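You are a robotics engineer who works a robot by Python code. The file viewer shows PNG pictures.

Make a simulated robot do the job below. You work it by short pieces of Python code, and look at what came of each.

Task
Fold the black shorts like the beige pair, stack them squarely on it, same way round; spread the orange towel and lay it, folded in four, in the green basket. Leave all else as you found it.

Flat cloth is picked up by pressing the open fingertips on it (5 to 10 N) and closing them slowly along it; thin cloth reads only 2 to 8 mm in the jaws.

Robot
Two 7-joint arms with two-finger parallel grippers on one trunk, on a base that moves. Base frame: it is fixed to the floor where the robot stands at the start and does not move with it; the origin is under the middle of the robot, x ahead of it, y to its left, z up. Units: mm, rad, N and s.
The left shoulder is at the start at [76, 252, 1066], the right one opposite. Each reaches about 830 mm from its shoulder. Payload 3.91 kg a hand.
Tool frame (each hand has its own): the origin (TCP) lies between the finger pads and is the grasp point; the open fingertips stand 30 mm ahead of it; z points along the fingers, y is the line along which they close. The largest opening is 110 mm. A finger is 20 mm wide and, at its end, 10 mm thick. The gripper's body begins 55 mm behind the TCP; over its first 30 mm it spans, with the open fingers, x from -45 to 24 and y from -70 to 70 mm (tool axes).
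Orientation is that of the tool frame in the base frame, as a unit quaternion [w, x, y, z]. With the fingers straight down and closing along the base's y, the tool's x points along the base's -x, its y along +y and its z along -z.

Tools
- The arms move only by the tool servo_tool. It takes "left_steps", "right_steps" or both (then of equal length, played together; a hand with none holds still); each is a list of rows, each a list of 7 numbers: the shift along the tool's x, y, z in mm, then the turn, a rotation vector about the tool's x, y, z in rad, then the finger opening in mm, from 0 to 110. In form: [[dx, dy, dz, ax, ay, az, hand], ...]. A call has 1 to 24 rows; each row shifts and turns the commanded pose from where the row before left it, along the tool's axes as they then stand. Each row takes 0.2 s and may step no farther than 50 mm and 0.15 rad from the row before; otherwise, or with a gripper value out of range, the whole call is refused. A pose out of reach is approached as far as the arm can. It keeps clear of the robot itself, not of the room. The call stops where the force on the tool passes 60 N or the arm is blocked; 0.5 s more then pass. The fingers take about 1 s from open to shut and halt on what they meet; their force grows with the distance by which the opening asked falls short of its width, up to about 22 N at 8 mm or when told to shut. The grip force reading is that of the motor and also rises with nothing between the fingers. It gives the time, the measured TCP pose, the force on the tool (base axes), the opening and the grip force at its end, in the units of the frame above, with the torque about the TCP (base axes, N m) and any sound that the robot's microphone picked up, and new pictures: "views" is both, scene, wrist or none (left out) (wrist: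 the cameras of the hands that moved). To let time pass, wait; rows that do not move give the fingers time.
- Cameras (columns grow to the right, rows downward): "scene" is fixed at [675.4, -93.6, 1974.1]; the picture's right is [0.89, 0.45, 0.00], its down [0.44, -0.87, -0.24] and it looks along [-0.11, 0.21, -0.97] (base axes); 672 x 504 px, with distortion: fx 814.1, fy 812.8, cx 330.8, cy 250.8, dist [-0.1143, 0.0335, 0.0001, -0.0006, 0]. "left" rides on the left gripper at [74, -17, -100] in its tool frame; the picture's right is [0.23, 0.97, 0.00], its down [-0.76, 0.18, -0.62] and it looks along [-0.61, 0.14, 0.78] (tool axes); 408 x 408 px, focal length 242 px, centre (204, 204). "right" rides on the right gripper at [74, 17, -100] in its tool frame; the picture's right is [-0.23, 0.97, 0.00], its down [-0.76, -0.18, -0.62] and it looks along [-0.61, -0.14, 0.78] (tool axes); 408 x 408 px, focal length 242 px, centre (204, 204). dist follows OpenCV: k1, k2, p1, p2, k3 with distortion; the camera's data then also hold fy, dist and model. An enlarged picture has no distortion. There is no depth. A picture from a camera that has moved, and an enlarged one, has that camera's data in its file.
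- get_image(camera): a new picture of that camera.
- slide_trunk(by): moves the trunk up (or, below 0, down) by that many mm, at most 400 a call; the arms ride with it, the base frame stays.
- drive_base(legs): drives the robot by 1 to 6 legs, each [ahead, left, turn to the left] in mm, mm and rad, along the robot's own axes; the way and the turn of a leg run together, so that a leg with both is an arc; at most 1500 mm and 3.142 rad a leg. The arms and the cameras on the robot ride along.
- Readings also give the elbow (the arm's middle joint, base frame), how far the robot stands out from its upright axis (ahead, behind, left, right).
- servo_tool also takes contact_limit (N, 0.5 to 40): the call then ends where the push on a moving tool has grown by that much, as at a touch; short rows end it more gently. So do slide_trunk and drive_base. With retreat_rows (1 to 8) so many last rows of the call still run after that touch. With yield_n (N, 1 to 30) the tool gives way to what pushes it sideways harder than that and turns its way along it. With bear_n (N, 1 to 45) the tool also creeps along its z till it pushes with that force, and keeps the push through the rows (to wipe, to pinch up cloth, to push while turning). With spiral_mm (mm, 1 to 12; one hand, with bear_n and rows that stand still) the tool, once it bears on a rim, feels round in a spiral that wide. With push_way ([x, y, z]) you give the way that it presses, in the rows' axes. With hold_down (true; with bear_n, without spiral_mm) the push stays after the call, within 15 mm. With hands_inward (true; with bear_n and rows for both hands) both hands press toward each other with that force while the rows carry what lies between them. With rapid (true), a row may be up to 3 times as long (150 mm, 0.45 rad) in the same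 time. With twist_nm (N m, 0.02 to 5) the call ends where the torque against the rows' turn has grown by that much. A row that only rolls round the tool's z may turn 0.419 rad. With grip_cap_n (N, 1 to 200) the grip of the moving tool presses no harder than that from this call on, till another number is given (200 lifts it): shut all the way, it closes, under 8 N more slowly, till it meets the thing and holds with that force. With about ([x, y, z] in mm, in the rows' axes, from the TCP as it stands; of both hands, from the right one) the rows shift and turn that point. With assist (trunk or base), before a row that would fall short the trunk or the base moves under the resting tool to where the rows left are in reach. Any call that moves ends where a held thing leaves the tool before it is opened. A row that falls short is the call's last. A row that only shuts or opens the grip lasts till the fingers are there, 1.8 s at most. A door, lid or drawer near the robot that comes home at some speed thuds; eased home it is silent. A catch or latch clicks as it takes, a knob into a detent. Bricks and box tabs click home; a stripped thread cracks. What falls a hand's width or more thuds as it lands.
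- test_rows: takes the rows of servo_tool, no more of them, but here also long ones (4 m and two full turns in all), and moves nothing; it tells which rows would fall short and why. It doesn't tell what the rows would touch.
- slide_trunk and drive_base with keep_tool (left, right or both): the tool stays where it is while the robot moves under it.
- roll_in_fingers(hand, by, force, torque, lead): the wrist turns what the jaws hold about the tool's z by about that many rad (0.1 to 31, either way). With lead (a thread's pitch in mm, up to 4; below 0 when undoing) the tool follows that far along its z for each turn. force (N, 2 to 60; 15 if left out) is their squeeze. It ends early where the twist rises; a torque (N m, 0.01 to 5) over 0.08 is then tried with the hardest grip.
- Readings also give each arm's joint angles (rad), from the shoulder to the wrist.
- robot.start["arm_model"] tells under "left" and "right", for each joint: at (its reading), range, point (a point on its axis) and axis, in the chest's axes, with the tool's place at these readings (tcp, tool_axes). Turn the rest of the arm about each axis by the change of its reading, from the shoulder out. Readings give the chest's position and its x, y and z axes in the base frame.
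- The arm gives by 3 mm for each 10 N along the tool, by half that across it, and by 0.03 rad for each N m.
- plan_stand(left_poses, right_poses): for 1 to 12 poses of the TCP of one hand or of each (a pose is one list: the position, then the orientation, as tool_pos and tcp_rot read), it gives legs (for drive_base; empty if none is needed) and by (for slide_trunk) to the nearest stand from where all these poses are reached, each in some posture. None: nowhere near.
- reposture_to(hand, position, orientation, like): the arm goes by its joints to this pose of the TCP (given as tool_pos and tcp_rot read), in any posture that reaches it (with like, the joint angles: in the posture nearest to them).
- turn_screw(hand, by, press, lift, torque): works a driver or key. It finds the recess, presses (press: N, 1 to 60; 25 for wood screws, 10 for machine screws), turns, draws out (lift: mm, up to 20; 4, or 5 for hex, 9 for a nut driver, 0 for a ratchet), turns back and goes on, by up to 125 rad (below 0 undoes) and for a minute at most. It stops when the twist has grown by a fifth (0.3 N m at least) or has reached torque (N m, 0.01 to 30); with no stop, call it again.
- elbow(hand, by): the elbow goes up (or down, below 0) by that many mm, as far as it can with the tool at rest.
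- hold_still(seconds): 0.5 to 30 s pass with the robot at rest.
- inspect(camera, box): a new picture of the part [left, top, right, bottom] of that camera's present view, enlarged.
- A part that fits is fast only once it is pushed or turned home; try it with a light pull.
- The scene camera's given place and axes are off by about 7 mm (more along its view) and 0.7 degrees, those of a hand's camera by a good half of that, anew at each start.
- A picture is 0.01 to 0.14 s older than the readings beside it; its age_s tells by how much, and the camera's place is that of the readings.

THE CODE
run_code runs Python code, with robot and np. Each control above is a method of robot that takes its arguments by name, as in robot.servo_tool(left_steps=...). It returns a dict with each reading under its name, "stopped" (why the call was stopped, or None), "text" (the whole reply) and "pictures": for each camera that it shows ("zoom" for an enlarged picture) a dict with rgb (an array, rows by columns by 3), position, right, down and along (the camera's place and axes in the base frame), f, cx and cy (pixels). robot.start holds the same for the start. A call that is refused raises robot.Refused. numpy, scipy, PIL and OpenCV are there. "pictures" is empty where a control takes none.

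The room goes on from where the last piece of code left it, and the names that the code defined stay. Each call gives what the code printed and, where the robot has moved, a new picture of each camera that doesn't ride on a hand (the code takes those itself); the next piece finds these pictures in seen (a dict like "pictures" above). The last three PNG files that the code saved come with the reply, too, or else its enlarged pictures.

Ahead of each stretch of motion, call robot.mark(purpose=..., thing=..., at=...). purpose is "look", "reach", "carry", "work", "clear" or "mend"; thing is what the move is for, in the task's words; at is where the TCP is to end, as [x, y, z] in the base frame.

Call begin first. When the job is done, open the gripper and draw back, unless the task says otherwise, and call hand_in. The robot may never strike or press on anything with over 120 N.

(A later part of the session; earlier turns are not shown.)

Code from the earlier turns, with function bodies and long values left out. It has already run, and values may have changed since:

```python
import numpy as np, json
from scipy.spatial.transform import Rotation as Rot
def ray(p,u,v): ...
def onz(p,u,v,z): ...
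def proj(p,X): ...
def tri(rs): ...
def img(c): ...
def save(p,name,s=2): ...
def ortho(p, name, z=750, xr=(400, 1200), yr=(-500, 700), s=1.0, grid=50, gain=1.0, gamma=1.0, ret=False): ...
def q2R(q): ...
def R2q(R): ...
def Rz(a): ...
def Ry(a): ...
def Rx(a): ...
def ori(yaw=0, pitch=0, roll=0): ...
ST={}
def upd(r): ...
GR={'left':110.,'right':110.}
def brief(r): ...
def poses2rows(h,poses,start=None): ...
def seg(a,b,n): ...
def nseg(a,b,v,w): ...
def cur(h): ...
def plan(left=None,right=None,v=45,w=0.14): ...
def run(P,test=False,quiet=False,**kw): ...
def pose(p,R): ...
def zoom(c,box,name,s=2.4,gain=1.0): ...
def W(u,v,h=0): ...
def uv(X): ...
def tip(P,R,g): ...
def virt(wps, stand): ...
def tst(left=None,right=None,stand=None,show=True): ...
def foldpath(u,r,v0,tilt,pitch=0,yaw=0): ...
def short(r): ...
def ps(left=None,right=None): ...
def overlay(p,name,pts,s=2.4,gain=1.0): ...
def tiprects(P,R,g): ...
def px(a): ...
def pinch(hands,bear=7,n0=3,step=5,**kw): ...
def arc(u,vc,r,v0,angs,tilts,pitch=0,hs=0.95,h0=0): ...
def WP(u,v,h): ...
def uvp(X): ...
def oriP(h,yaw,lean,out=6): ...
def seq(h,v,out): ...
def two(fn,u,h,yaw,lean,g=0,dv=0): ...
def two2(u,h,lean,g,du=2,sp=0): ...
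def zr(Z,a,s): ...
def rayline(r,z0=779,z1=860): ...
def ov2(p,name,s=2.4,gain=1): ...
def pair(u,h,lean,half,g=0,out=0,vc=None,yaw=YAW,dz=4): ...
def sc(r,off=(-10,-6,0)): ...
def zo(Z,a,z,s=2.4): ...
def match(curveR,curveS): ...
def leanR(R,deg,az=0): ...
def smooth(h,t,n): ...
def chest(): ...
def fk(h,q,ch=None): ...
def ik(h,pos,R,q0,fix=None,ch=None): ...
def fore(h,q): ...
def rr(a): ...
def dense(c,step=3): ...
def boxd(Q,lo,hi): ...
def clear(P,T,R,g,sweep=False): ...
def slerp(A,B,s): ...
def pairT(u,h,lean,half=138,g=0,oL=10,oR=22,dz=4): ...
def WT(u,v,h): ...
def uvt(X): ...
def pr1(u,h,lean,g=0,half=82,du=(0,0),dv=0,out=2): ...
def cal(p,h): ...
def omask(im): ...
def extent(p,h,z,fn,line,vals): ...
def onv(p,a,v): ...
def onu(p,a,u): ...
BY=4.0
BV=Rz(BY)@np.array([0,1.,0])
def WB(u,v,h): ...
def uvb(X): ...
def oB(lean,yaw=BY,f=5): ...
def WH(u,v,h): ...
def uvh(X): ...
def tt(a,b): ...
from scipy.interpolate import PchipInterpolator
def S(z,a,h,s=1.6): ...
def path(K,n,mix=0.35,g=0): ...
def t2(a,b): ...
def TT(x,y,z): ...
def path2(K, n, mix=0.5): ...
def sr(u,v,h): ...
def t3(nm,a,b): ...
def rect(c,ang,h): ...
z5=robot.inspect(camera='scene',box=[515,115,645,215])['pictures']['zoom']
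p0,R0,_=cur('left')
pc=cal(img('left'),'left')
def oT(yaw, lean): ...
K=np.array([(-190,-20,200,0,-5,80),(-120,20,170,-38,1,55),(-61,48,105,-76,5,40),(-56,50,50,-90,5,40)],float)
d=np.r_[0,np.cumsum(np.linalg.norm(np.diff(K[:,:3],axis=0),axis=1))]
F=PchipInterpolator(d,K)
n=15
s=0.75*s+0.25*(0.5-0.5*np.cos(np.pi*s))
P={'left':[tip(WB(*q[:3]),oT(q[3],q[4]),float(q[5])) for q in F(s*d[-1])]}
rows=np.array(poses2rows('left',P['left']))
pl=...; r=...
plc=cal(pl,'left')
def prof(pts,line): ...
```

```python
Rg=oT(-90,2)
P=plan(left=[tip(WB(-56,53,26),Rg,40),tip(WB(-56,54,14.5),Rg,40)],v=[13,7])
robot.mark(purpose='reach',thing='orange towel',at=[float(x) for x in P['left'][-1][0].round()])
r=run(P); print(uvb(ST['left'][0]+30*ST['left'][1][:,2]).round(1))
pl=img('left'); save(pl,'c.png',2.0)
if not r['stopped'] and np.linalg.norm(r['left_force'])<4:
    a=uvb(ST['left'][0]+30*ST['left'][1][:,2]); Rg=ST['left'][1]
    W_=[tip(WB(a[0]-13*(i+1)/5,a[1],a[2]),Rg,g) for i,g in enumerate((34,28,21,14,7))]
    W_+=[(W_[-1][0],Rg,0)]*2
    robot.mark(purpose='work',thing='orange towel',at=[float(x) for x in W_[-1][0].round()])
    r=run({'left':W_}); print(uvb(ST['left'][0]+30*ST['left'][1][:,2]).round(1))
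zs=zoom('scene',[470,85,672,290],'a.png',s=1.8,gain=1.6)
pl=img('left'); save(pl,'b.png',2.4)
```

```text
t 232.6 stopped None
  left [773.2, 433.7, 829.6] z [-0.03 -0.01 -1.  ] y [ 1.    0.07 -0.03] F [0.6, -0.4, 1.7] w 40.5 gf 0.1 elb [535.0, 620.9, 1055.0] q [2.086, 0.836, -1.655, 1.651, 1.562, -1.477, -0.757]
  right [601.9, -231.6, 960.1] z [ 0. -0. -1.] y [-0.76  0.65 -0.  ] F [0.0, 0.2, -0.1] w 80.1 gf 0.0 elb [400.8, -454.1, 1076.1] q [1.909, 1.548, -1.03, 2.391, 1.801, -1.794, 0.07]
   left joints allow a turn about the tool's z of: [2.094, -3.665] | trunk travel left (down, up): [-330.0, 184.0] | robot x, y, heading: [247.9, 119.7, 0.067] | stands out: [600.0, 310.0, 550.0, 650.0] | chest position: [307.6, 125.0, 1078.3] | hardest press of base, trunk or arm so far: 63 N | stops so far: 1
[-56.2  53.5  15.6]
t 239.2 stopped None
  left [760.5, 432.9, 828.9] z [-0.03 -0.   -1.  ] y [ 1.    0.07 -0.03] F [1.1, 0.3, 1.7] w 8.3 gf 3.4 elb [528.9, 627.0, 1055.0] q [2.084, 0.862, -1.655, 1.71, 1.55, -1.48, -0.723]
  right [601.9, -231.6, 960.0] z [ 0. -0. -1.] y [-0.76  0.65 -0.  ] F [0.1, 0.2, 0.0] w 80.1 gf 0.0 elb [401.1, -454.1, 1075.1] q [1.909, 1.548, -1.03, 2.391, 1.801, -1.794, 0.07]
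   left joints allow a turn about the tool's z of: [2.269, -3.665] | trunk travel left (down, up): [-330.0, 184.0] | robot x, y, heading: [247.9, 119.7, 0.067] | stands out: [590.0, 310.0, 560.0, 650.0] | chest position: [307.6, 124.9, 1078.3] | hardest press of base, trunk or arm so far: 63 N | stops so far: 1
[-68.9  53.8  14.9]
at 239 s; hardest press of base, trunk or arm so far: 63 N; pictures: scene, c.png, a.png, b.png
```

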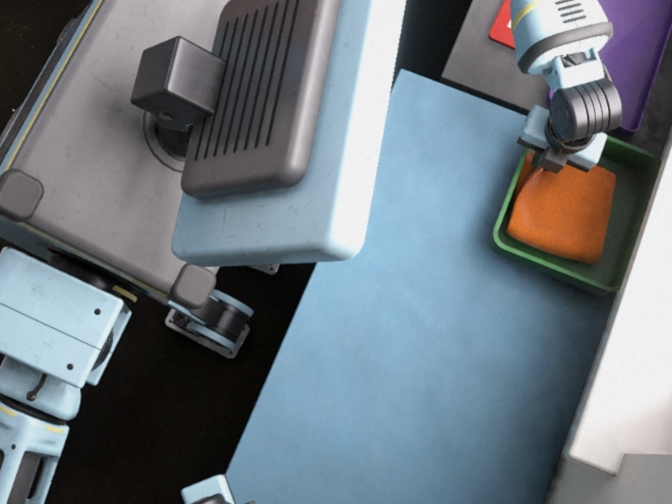

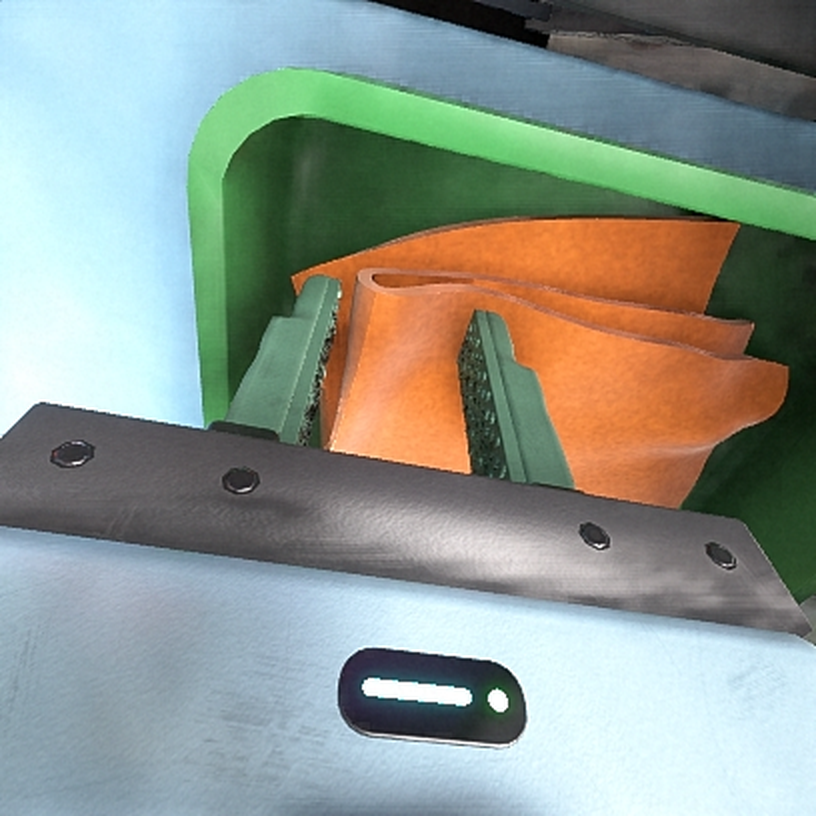

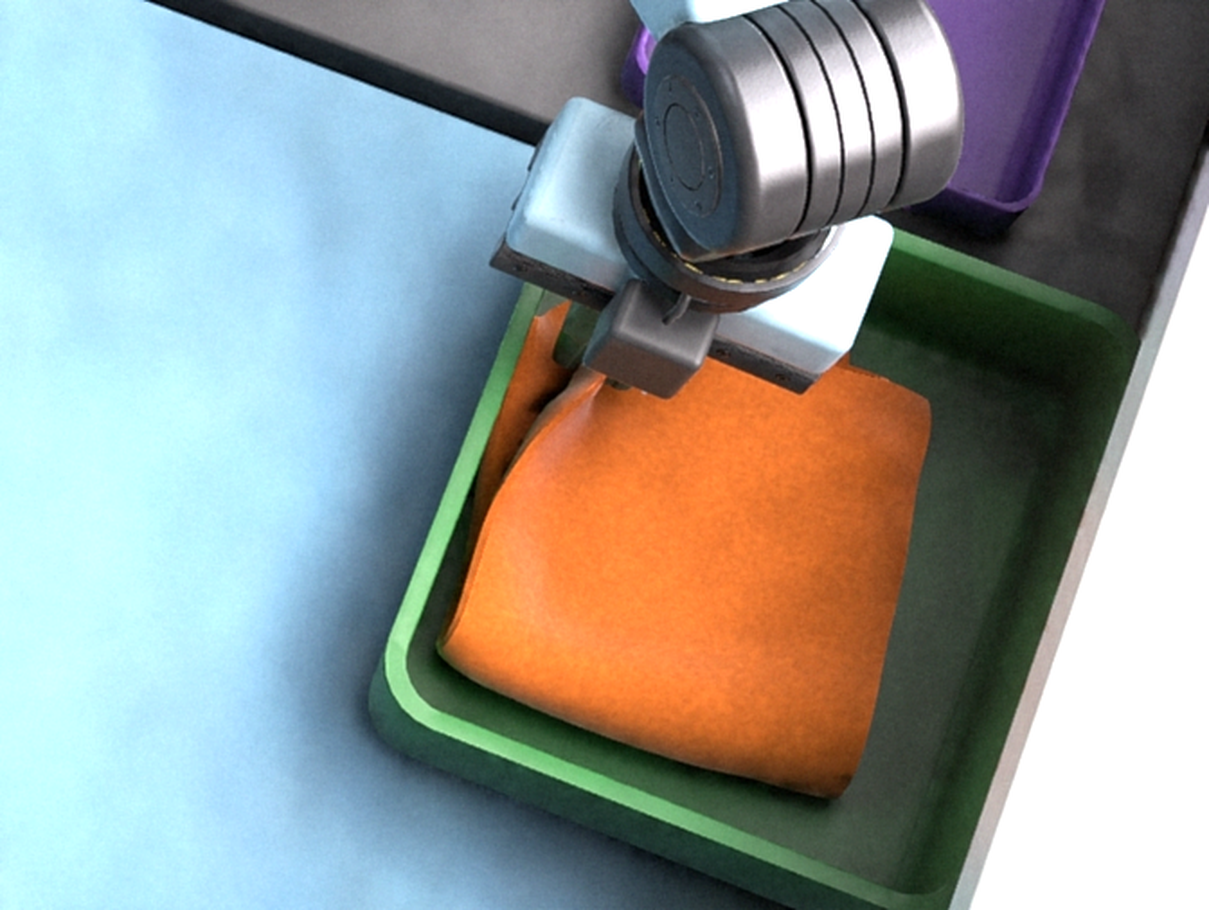

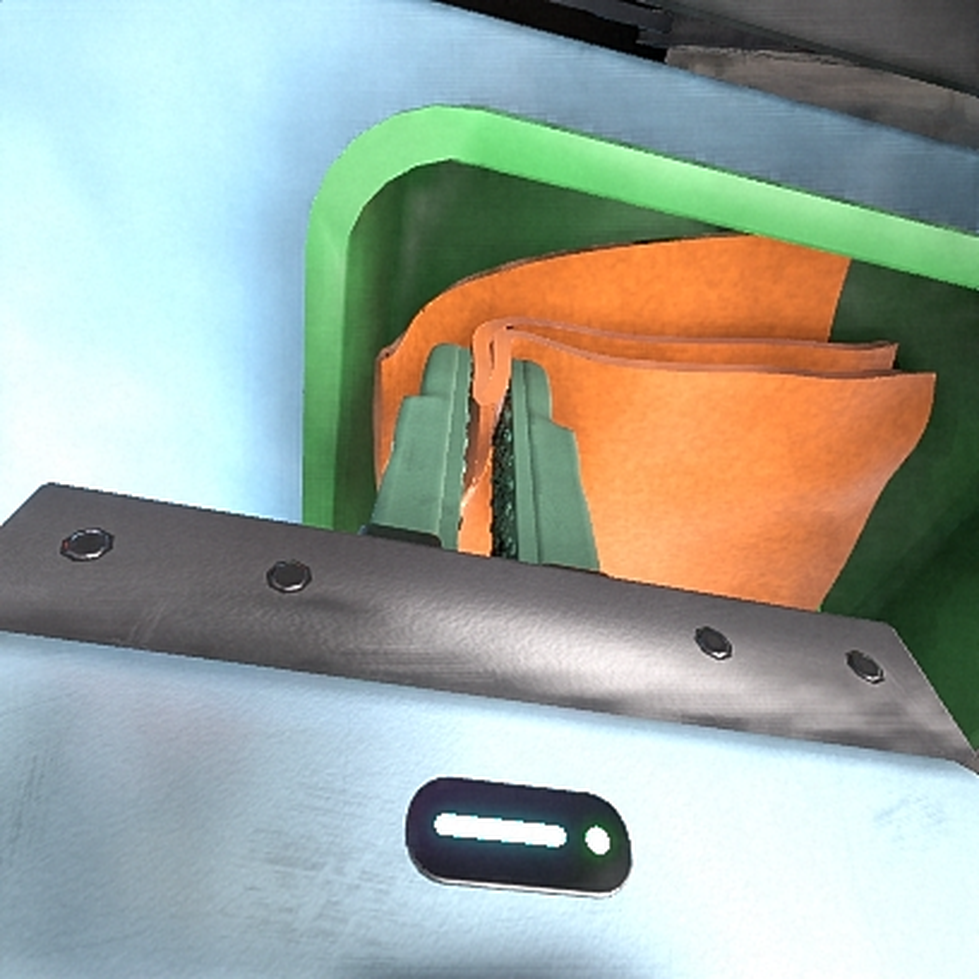

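```python
zs=zoom('scene',[490,105,650,290],'a.png',s=2.0,gain=1.6)
pl=img('left'); plc=cal(pl,'left')
z3=zoom('left',[140,80,400,220],'b.png',s=3.0,gain=1.0)
print(uvb(ST['left'][0]+30*ST['left'][1][:,2]).round(1),GR)
for nm,a,hs in [('L2 far',(896,344),(0,4,8)),('L1 far',(935,374),(4,8,12)),('L3 edge far',(851,258),(1,3)),('L3 junction',(830,340),(1,3)),('L3 end',(760,237),(1,3)),('L3 end2',(600,248),(1,3)),('L3 end3',(470,278),(1,3)),('bot near',(381,350),(15,25,35))]:
    print(nm,[uvb(onz(plc,a[0]/2.4,a[1]/2.4,784+h)).round().tolist() for h in hs])
```

```text
[-68.9  53.8  14.9] {'left': 0, 'right': 80.0}
L2 far [[35.0, 86.0, 0.0], [32.0, 87.0, 4.0], [29.0, 88.0, 8.0]]
L1 far [[47.0, 82.0, 4.0], [44.0, 83.0, 8.0], [40.0, 85.0, 12.0]]
L3 edge far [[10.0, 103.0, 1.0], [9.0, 103.0, 3.0]]
L3 junction [[17.0, 83.0, 1.0], [16.0, 84.0, 3.0]]
L3 end [[-13.0, 102.0, 1.0], [-14.0, 102.0, 3.0]]
L3 end2 [[-48.0, 91.0, 1.0], [-49.0, 91.0, 3.0]]
L3 end3 [[-77.0, 77.0, 1.0], [-77.0, 77.0, 3.0]]
bot near [[-95.0, 59.0, 15.0], [-94.0, 64.0, 25.0], [-93.0, 69.0, 35.0]]
at 239 s; hardest press of base, trunk or arm so far: 63 N; pictures: a.png, b.png
```

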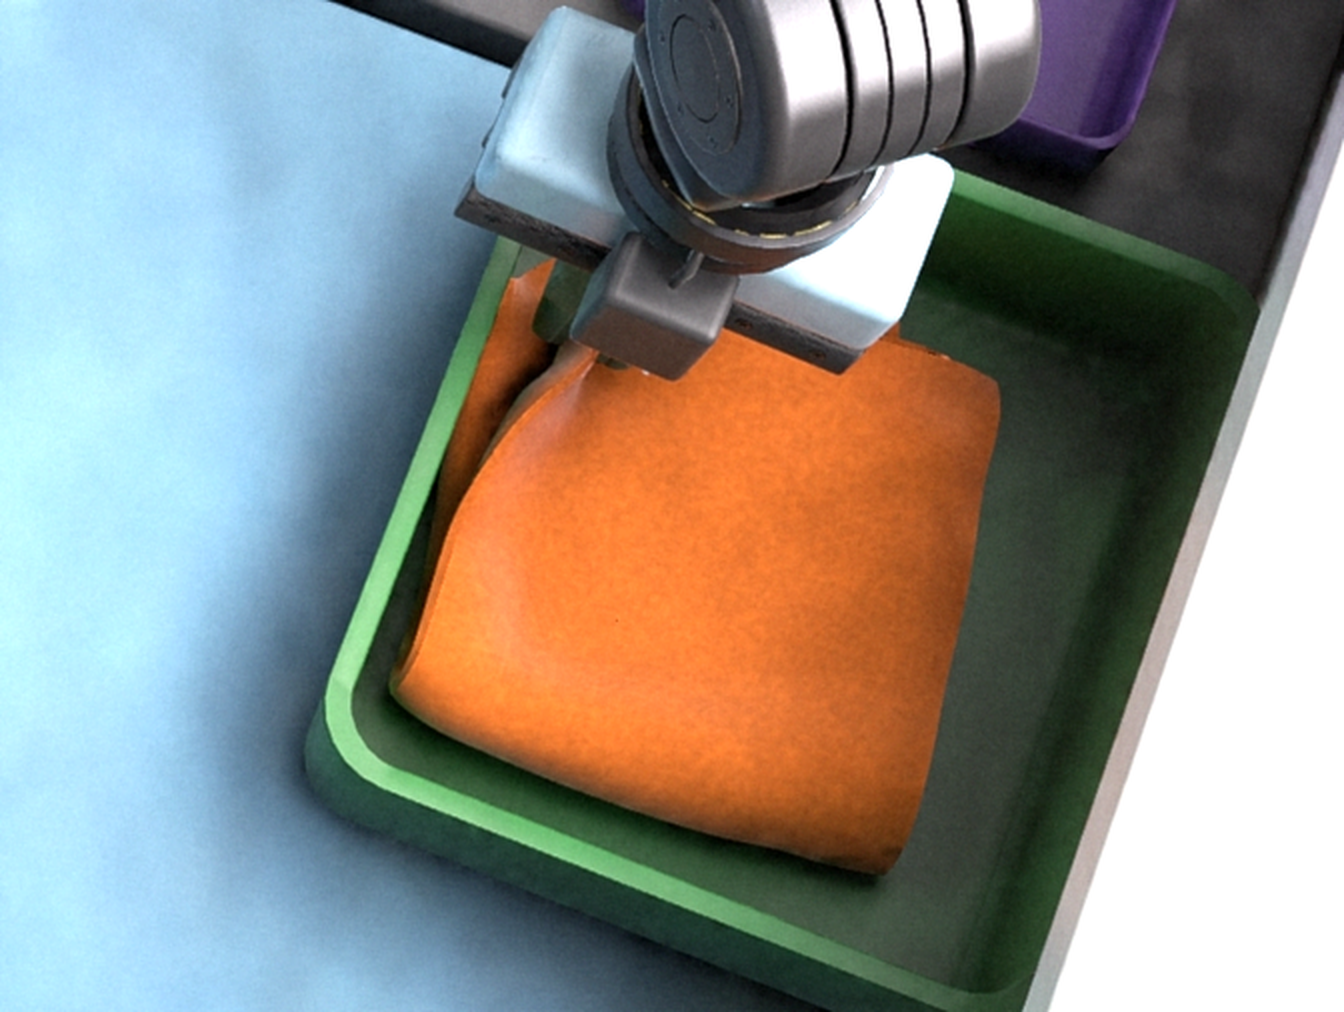

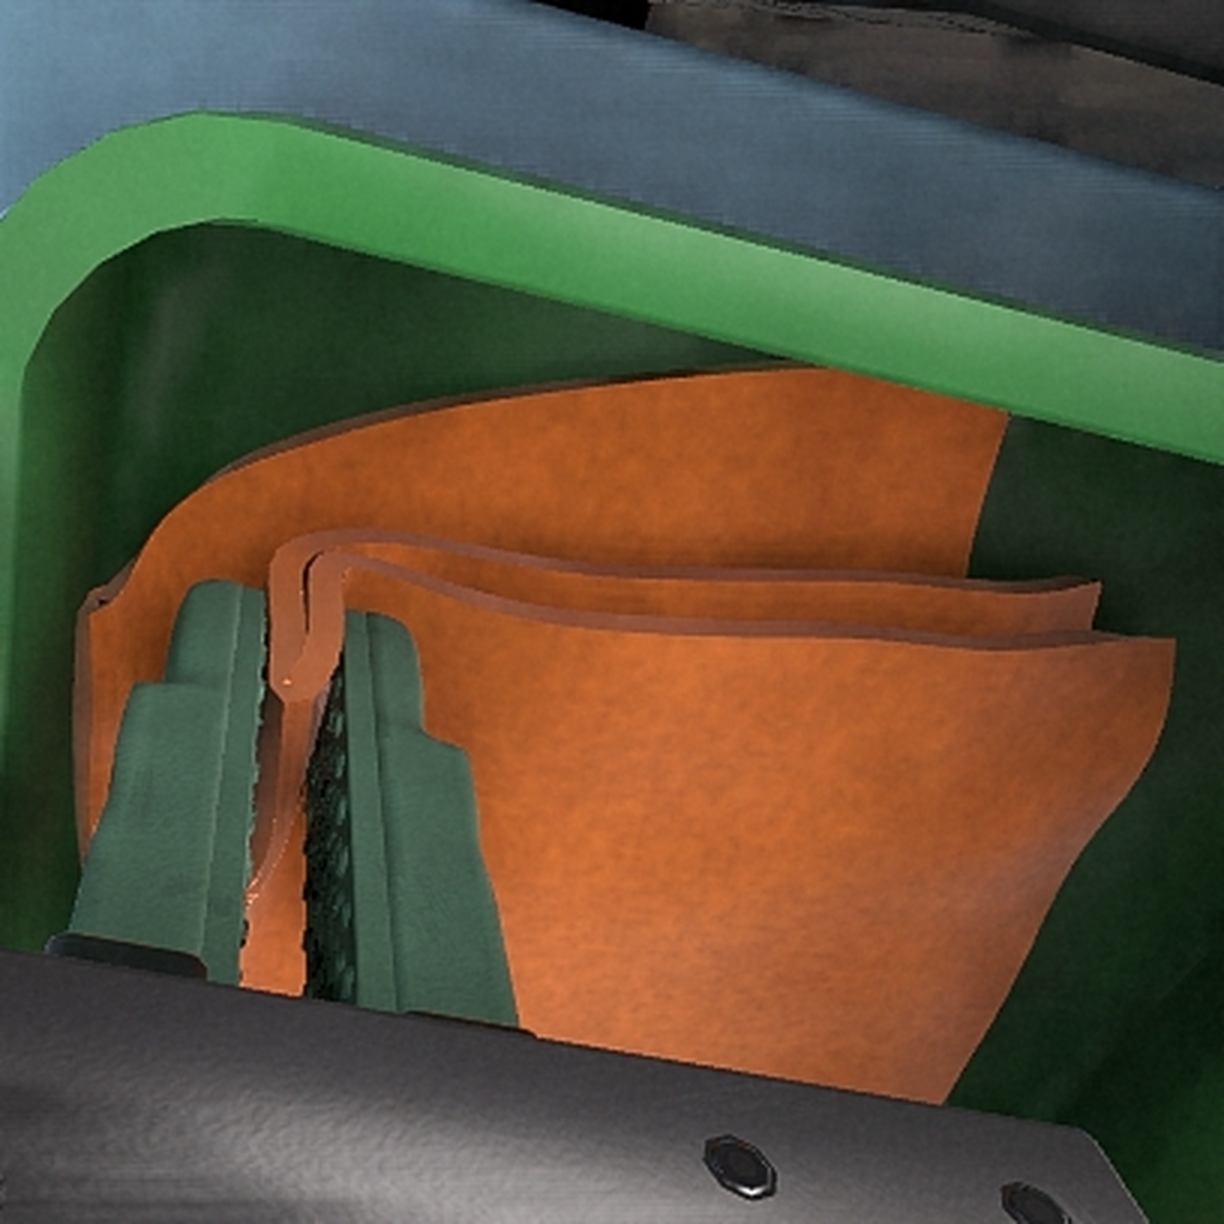

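```python
P=plan(left=[tip(WB(-68.5,54,13.5),oT(-90,2),0),tip(WB(-35,56,13.5),oT(-102,2),0)],v=[5,6])
robot.mark(purpose='work',thing='orange towel',at=[float(x) for x in P['left'][-1][0].round()])
r=run(P); print(uvb(ST['left'][0]+30*ST['left'][1][:,2]).round(1))
zs=zoom('scene',[490,105,650,290],'a.png',s=2.0,gain=1.6)
pl=img('left'); save(pl,'b.png',2.4)
```

```text
t 241.0 stopped None
  left [793.4, 437.5, 827.9] z [-0.04 -0.   -1.  ] y [ 0.99 -0.14 -0.04] F [-0.6, 0.6, 2.5] w 8.3 gf 3.3 elb [547.1, 609.8, 1052.3] q [2.073, 0.789, -1.639, 1.548, 1.56, -1.491, -1.019]
  right [601.8, -231.7, 960.0] z [ 0. -0. -1.] y [-0.76  0.65 -0.01] F [0.1, 0.1, 0.0] w 80.1 gf 0.0 elb [401.1, -454.1, 1075.1] q [1.909, 1.548, -1.03, 2.391, 1.801, -1.794, 0.07]
   left joints allow a turn about the tool's z of: [1.92, -4.014] | trunk travel left (down, up): [-330.0, 184.0] | robot x, y, heading: [247.9, 119.7, 0.067] | stands out: [630.0, 310.0, 540.0, 650.0] | chest position: [307.5, 124.9, 1078.3] | hardest press of base, trunk or arm so far: 63 N | stops so far: 1
[-35.9  56.1  13.9]
at 241 s; hardest press of base, trunk or arm so far: 63 N; pictures: scene, a.png, b.png
```

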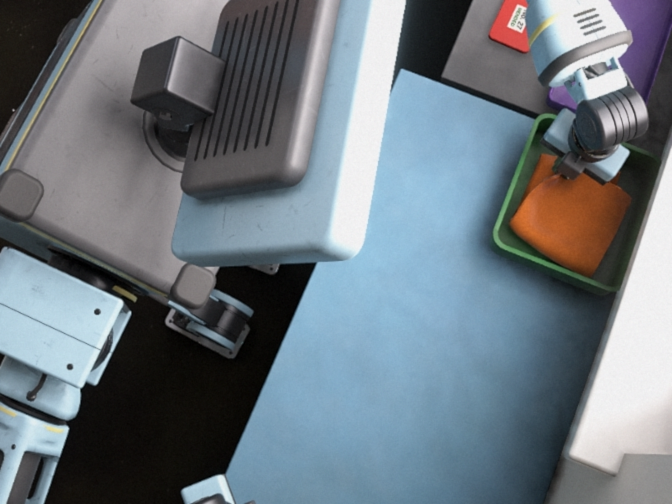

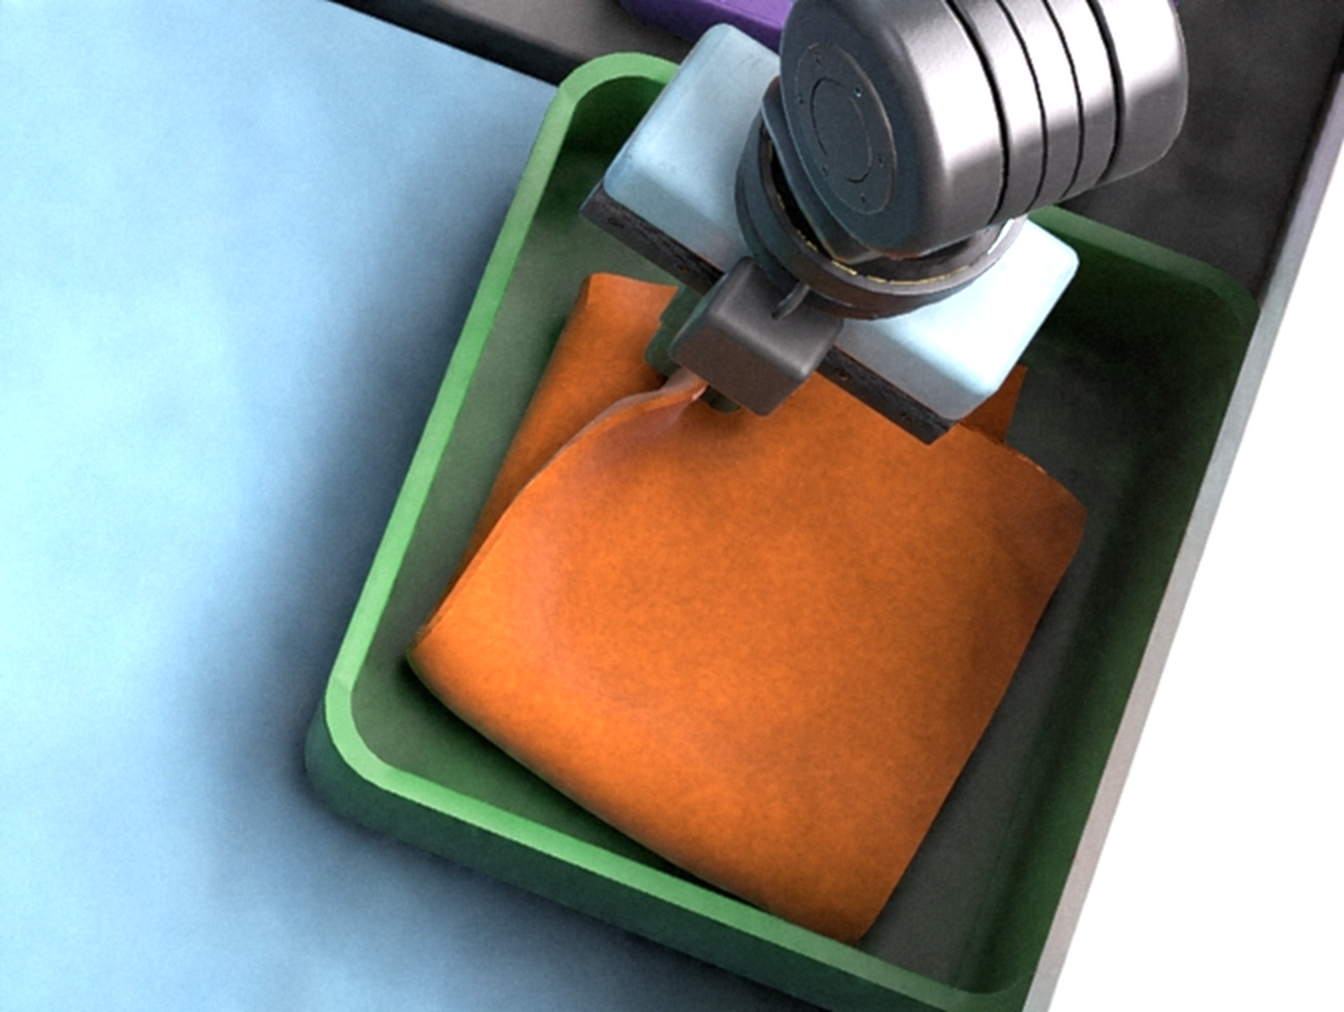

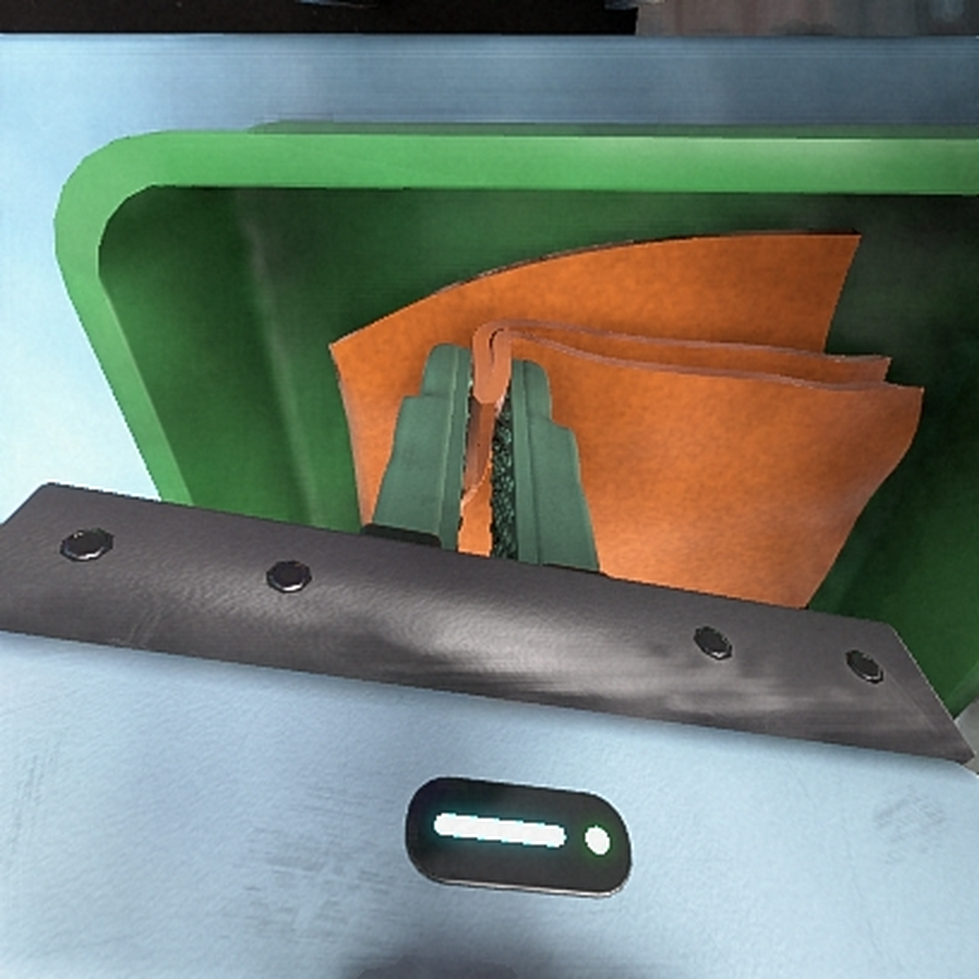

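```python
def LC(p,items):
    pc=cal(p,'left')
    for nm,a,h in items: print(' ',nm,uvb(onz(pc,a[0]/2.4,a[1]/2.4,784+h)).round().tolist())
LC(pl,[('bot near',(331,345),12),('L3 far',(860,235),1),('L2 far',(890,357),1),('L1 far',(922,388),6)])
for nm,a,h in [('bot near',(588,276),12),('L3 far',(1026,367),1),('L1 far',(1086,515),8),('fold far',(858,942),10),('fold near',(407,657),20)]: print(nm,S(zs,a,h,2.0))
P=plan(left=[tip(WB(-32,52,34),oT(-102,0),0),tip(WB(-32,48,52),oT(-100,-4),0),tip(WB(-46,48,55),oT(-92,-8),0)],v=[10,9,7])
robot.mark(purpose='work',thing='orange towel',at=[float(x) for x in P['left'][-1][0].round()])
r=run(P); print(uvb(ST['left'][0]+30*ST['left'][1][:,2]).round(1))
zs=zoom('scene',[490,105,650,290],'a.png',s=2.0,gain=1.6)
pl=img('left'); save(pl,'b.png',2.4)
```

```text
bot near [-73.0, 67.0, 12.0]
  L3 far [51.0, 94.0, 1.0]
  L2 far [71.0, 64.0, 1.0]
  L1 far [80.0, 58.0, 6.0]
bot near [-72.  66.  12.]
L3 far [55. 94.  1.]
L1 far [83. 55.  8.]
fold far [ 62. -89.  10.]
fold near [-82. -64.  20.]
t 243.2 stopped None
  left [779.2, 428.2, 867.7] z [ 0.14  0.01 -0.99] y [0.99 0.03 0.14] F [0.6, 0.5, -0.6] w 5.3 gf 20.6 elb [522.0, 633.0, 1067.8] q [2.133, 0.89, -1.616, 1.789, 1.452, -1.438, -0.696]
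  right [602.0, -231.7, 960.0] z [ 0. -0. -1.] y [-0.76  0.65 -0.  ] F [0.0, 0.2, 0.0] w 80.1 gf 0.1 elb [401.0, -454.0, 1075.9] q [1.908, 1.548, -1.031, 2.391, 1.798, -1.791, 0.068]
   left joints allow a turn about the tool's z of: [2.269, -3.665] | trunk travel left (down, up): [-330.0, 184.0] | robot x, y, heading: [247.9, 119.7, 0.067] | stands out: [600.0, 310.0, 560.0, 650.0] | chest position: [307.7, 124.9, 1079.2] | hardest press of base, trunk or arm so far: 63 N | stops so far: 1
[-45.3  47.7  54. ]
at 243 s; hardest press of base, trunk or arm so far: 63 N; pictures: scene, a.png, b.png
```

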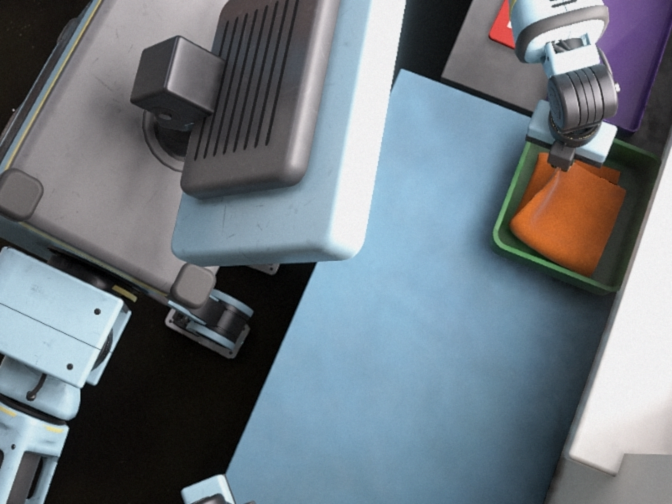

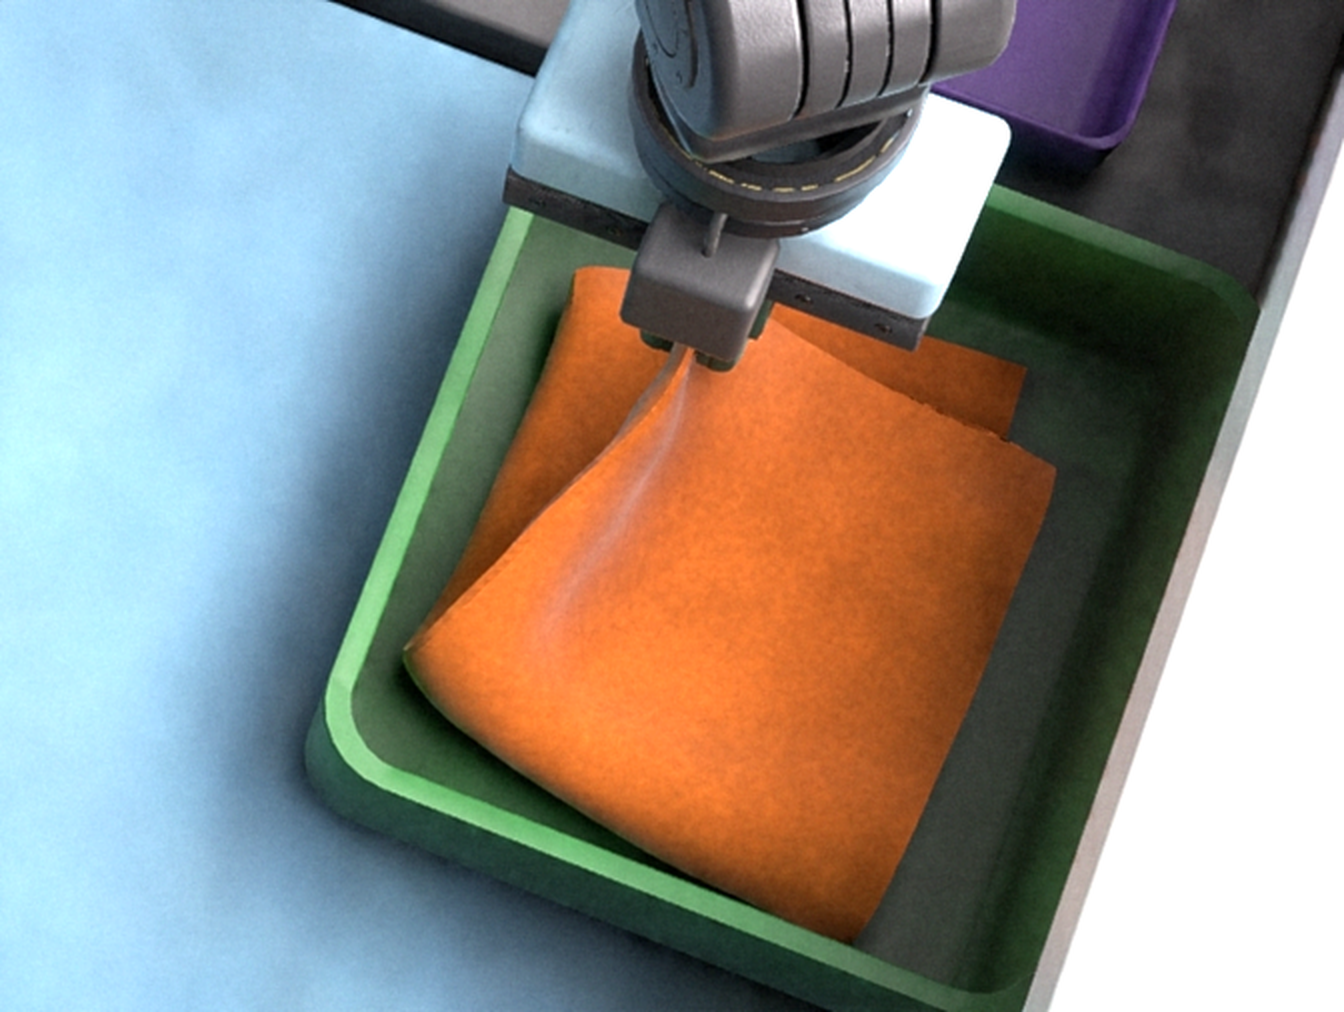

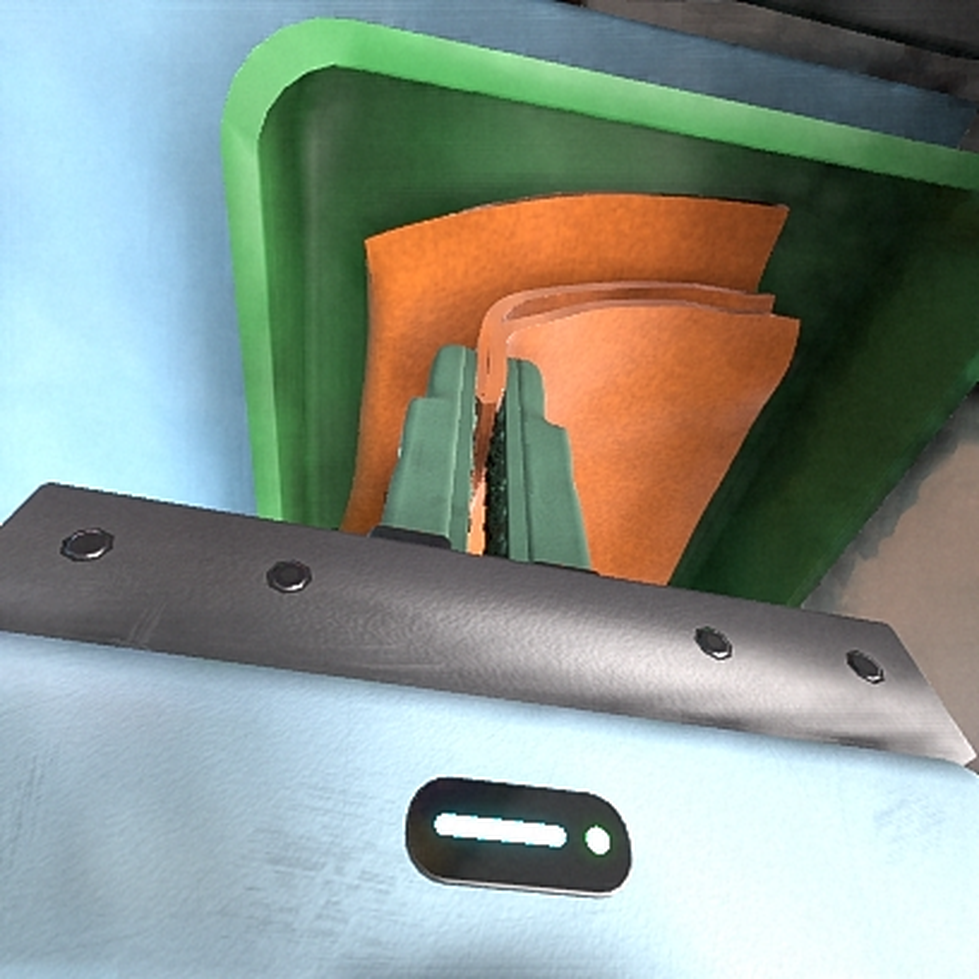

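```python
LC(pl,[('bot near',(366,241),12),('L3 far',(788,206),1),('L2 far',(774,296),5),('L1 far',(800,320),8),('L3 e1',(500,203),2),('L3 e2',(640,193),1)])
for nm,a,h in [('bot near',(578,269),12),('L3 far',(1026,368),1),('L1 far',(1056,468),8),('fold far',(852,942),10),('fold near',(404,655),20)]: print(nm,S(zs,a,h,2.0))
z2=zoom('scene',[590,160,645,235],'a.png',s=1.8,gain=2.2)
z3=zoom('left',[250,65,370,200],'b.png',s=2.6,gain=1.2)
```

```text
bot near [-76.0, 68.0, 12.0]
  L3 far [52.0, 95.0, 1.0]
  L2 far [60.0, 68.0, 5.0]
  L1 far [72.0, 63.0, 8.0]
  L3 e1 [-39.0, 81.0, 2.0]
  L3 e2 [3.0, 90.0, 1.0]
bot near [-76.  67.  12.]
L3 far [55. 94.  1.]
L1 far [70. 65.  8.]
fold far [ 61. -89.  10.]
fold near [-83. -64.  20.]
at 243 s; hardest press of base, trunk or arm so far: 63 N; pictures: a.png, b.png
```

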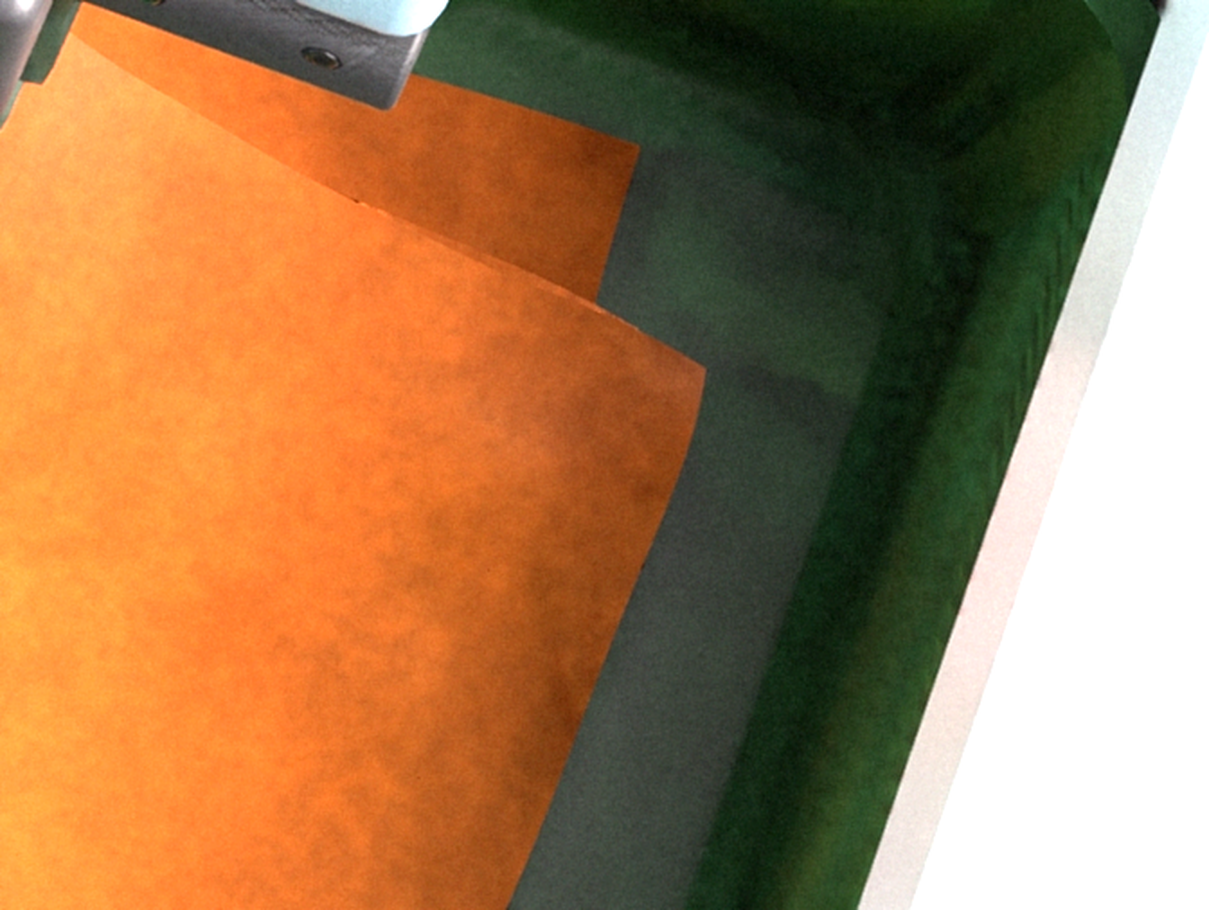

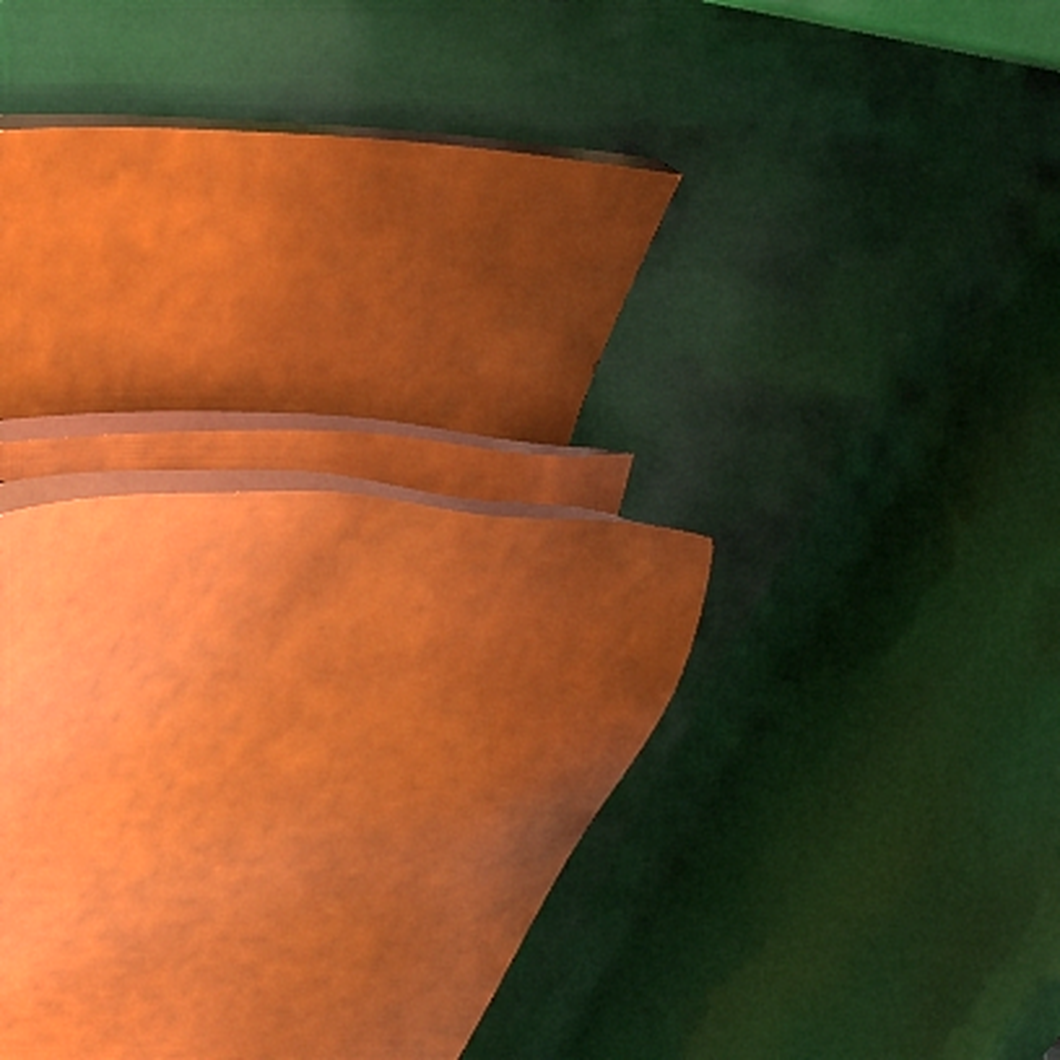

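```python
P=plan(left=[tip(WB(-50,61,53),oT(-89,-10),0),tip(WB(-58,64,36),oT(-90,-12),0),tip(WB(-59,63,22),oT(-91,-12),0)],v=[6,8,7])
robot.mark(purpose='work',thing='orange towel',at=[float(x) for x in P['left'][-1][0].round()])
r=run(P); print(uvb(ST['left'][0]+30*ST['left'][1][:,2]).round(1))
zs=zoom('scene',[490,105,650,290],'a.png',s=2.0,gain=1.6)
pl=img('left'); save(pl,'b.png',2.4)
```

```text
t 245.4 stopped None
  left [762.6, 442.7, 835.7] z [ 0.2   0.01 -0.98] y [0.98 0.06 0.2 ] F [0.4, 0.8, -0.3] w 5.3 gf 20.7 elb [501.0, 649.9, 1057.9] q [2.096, 0.972, -1.667, 1.887, 1.351, -1.337, -0.635]
  right [602.0, -231.5, 960.2] z [ 0. -0. -1.] y [-0.76  0.65 -0.01] F [0.0, 0.1, 0.1] w 80.1 gf 0.0 elb [402.1, -453.8, 1075.0] q [1.911, 1.548, -1.028, 2.391, 1.803, -1.794, 0.07]
   left joints allow a turn about the tool's z of: [2.269, -3.665] | trunk travel left (down, up): [-330.0, 184.0] | robot x, y, heading: [247.9, 119.7, 0.067] | stands out: [580.0, 310.0, 580.0, 650.0] | chest position: [307.8, 125.3, 1078.0] | hardest press of base, trunk or arm so far: 63 N | stops so far: 1
[-59.1  63.4  22.3]
at 245 s; hardest press of base, trunk or arm so far: 63 N; pictures: scene, a.png, b.png
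```

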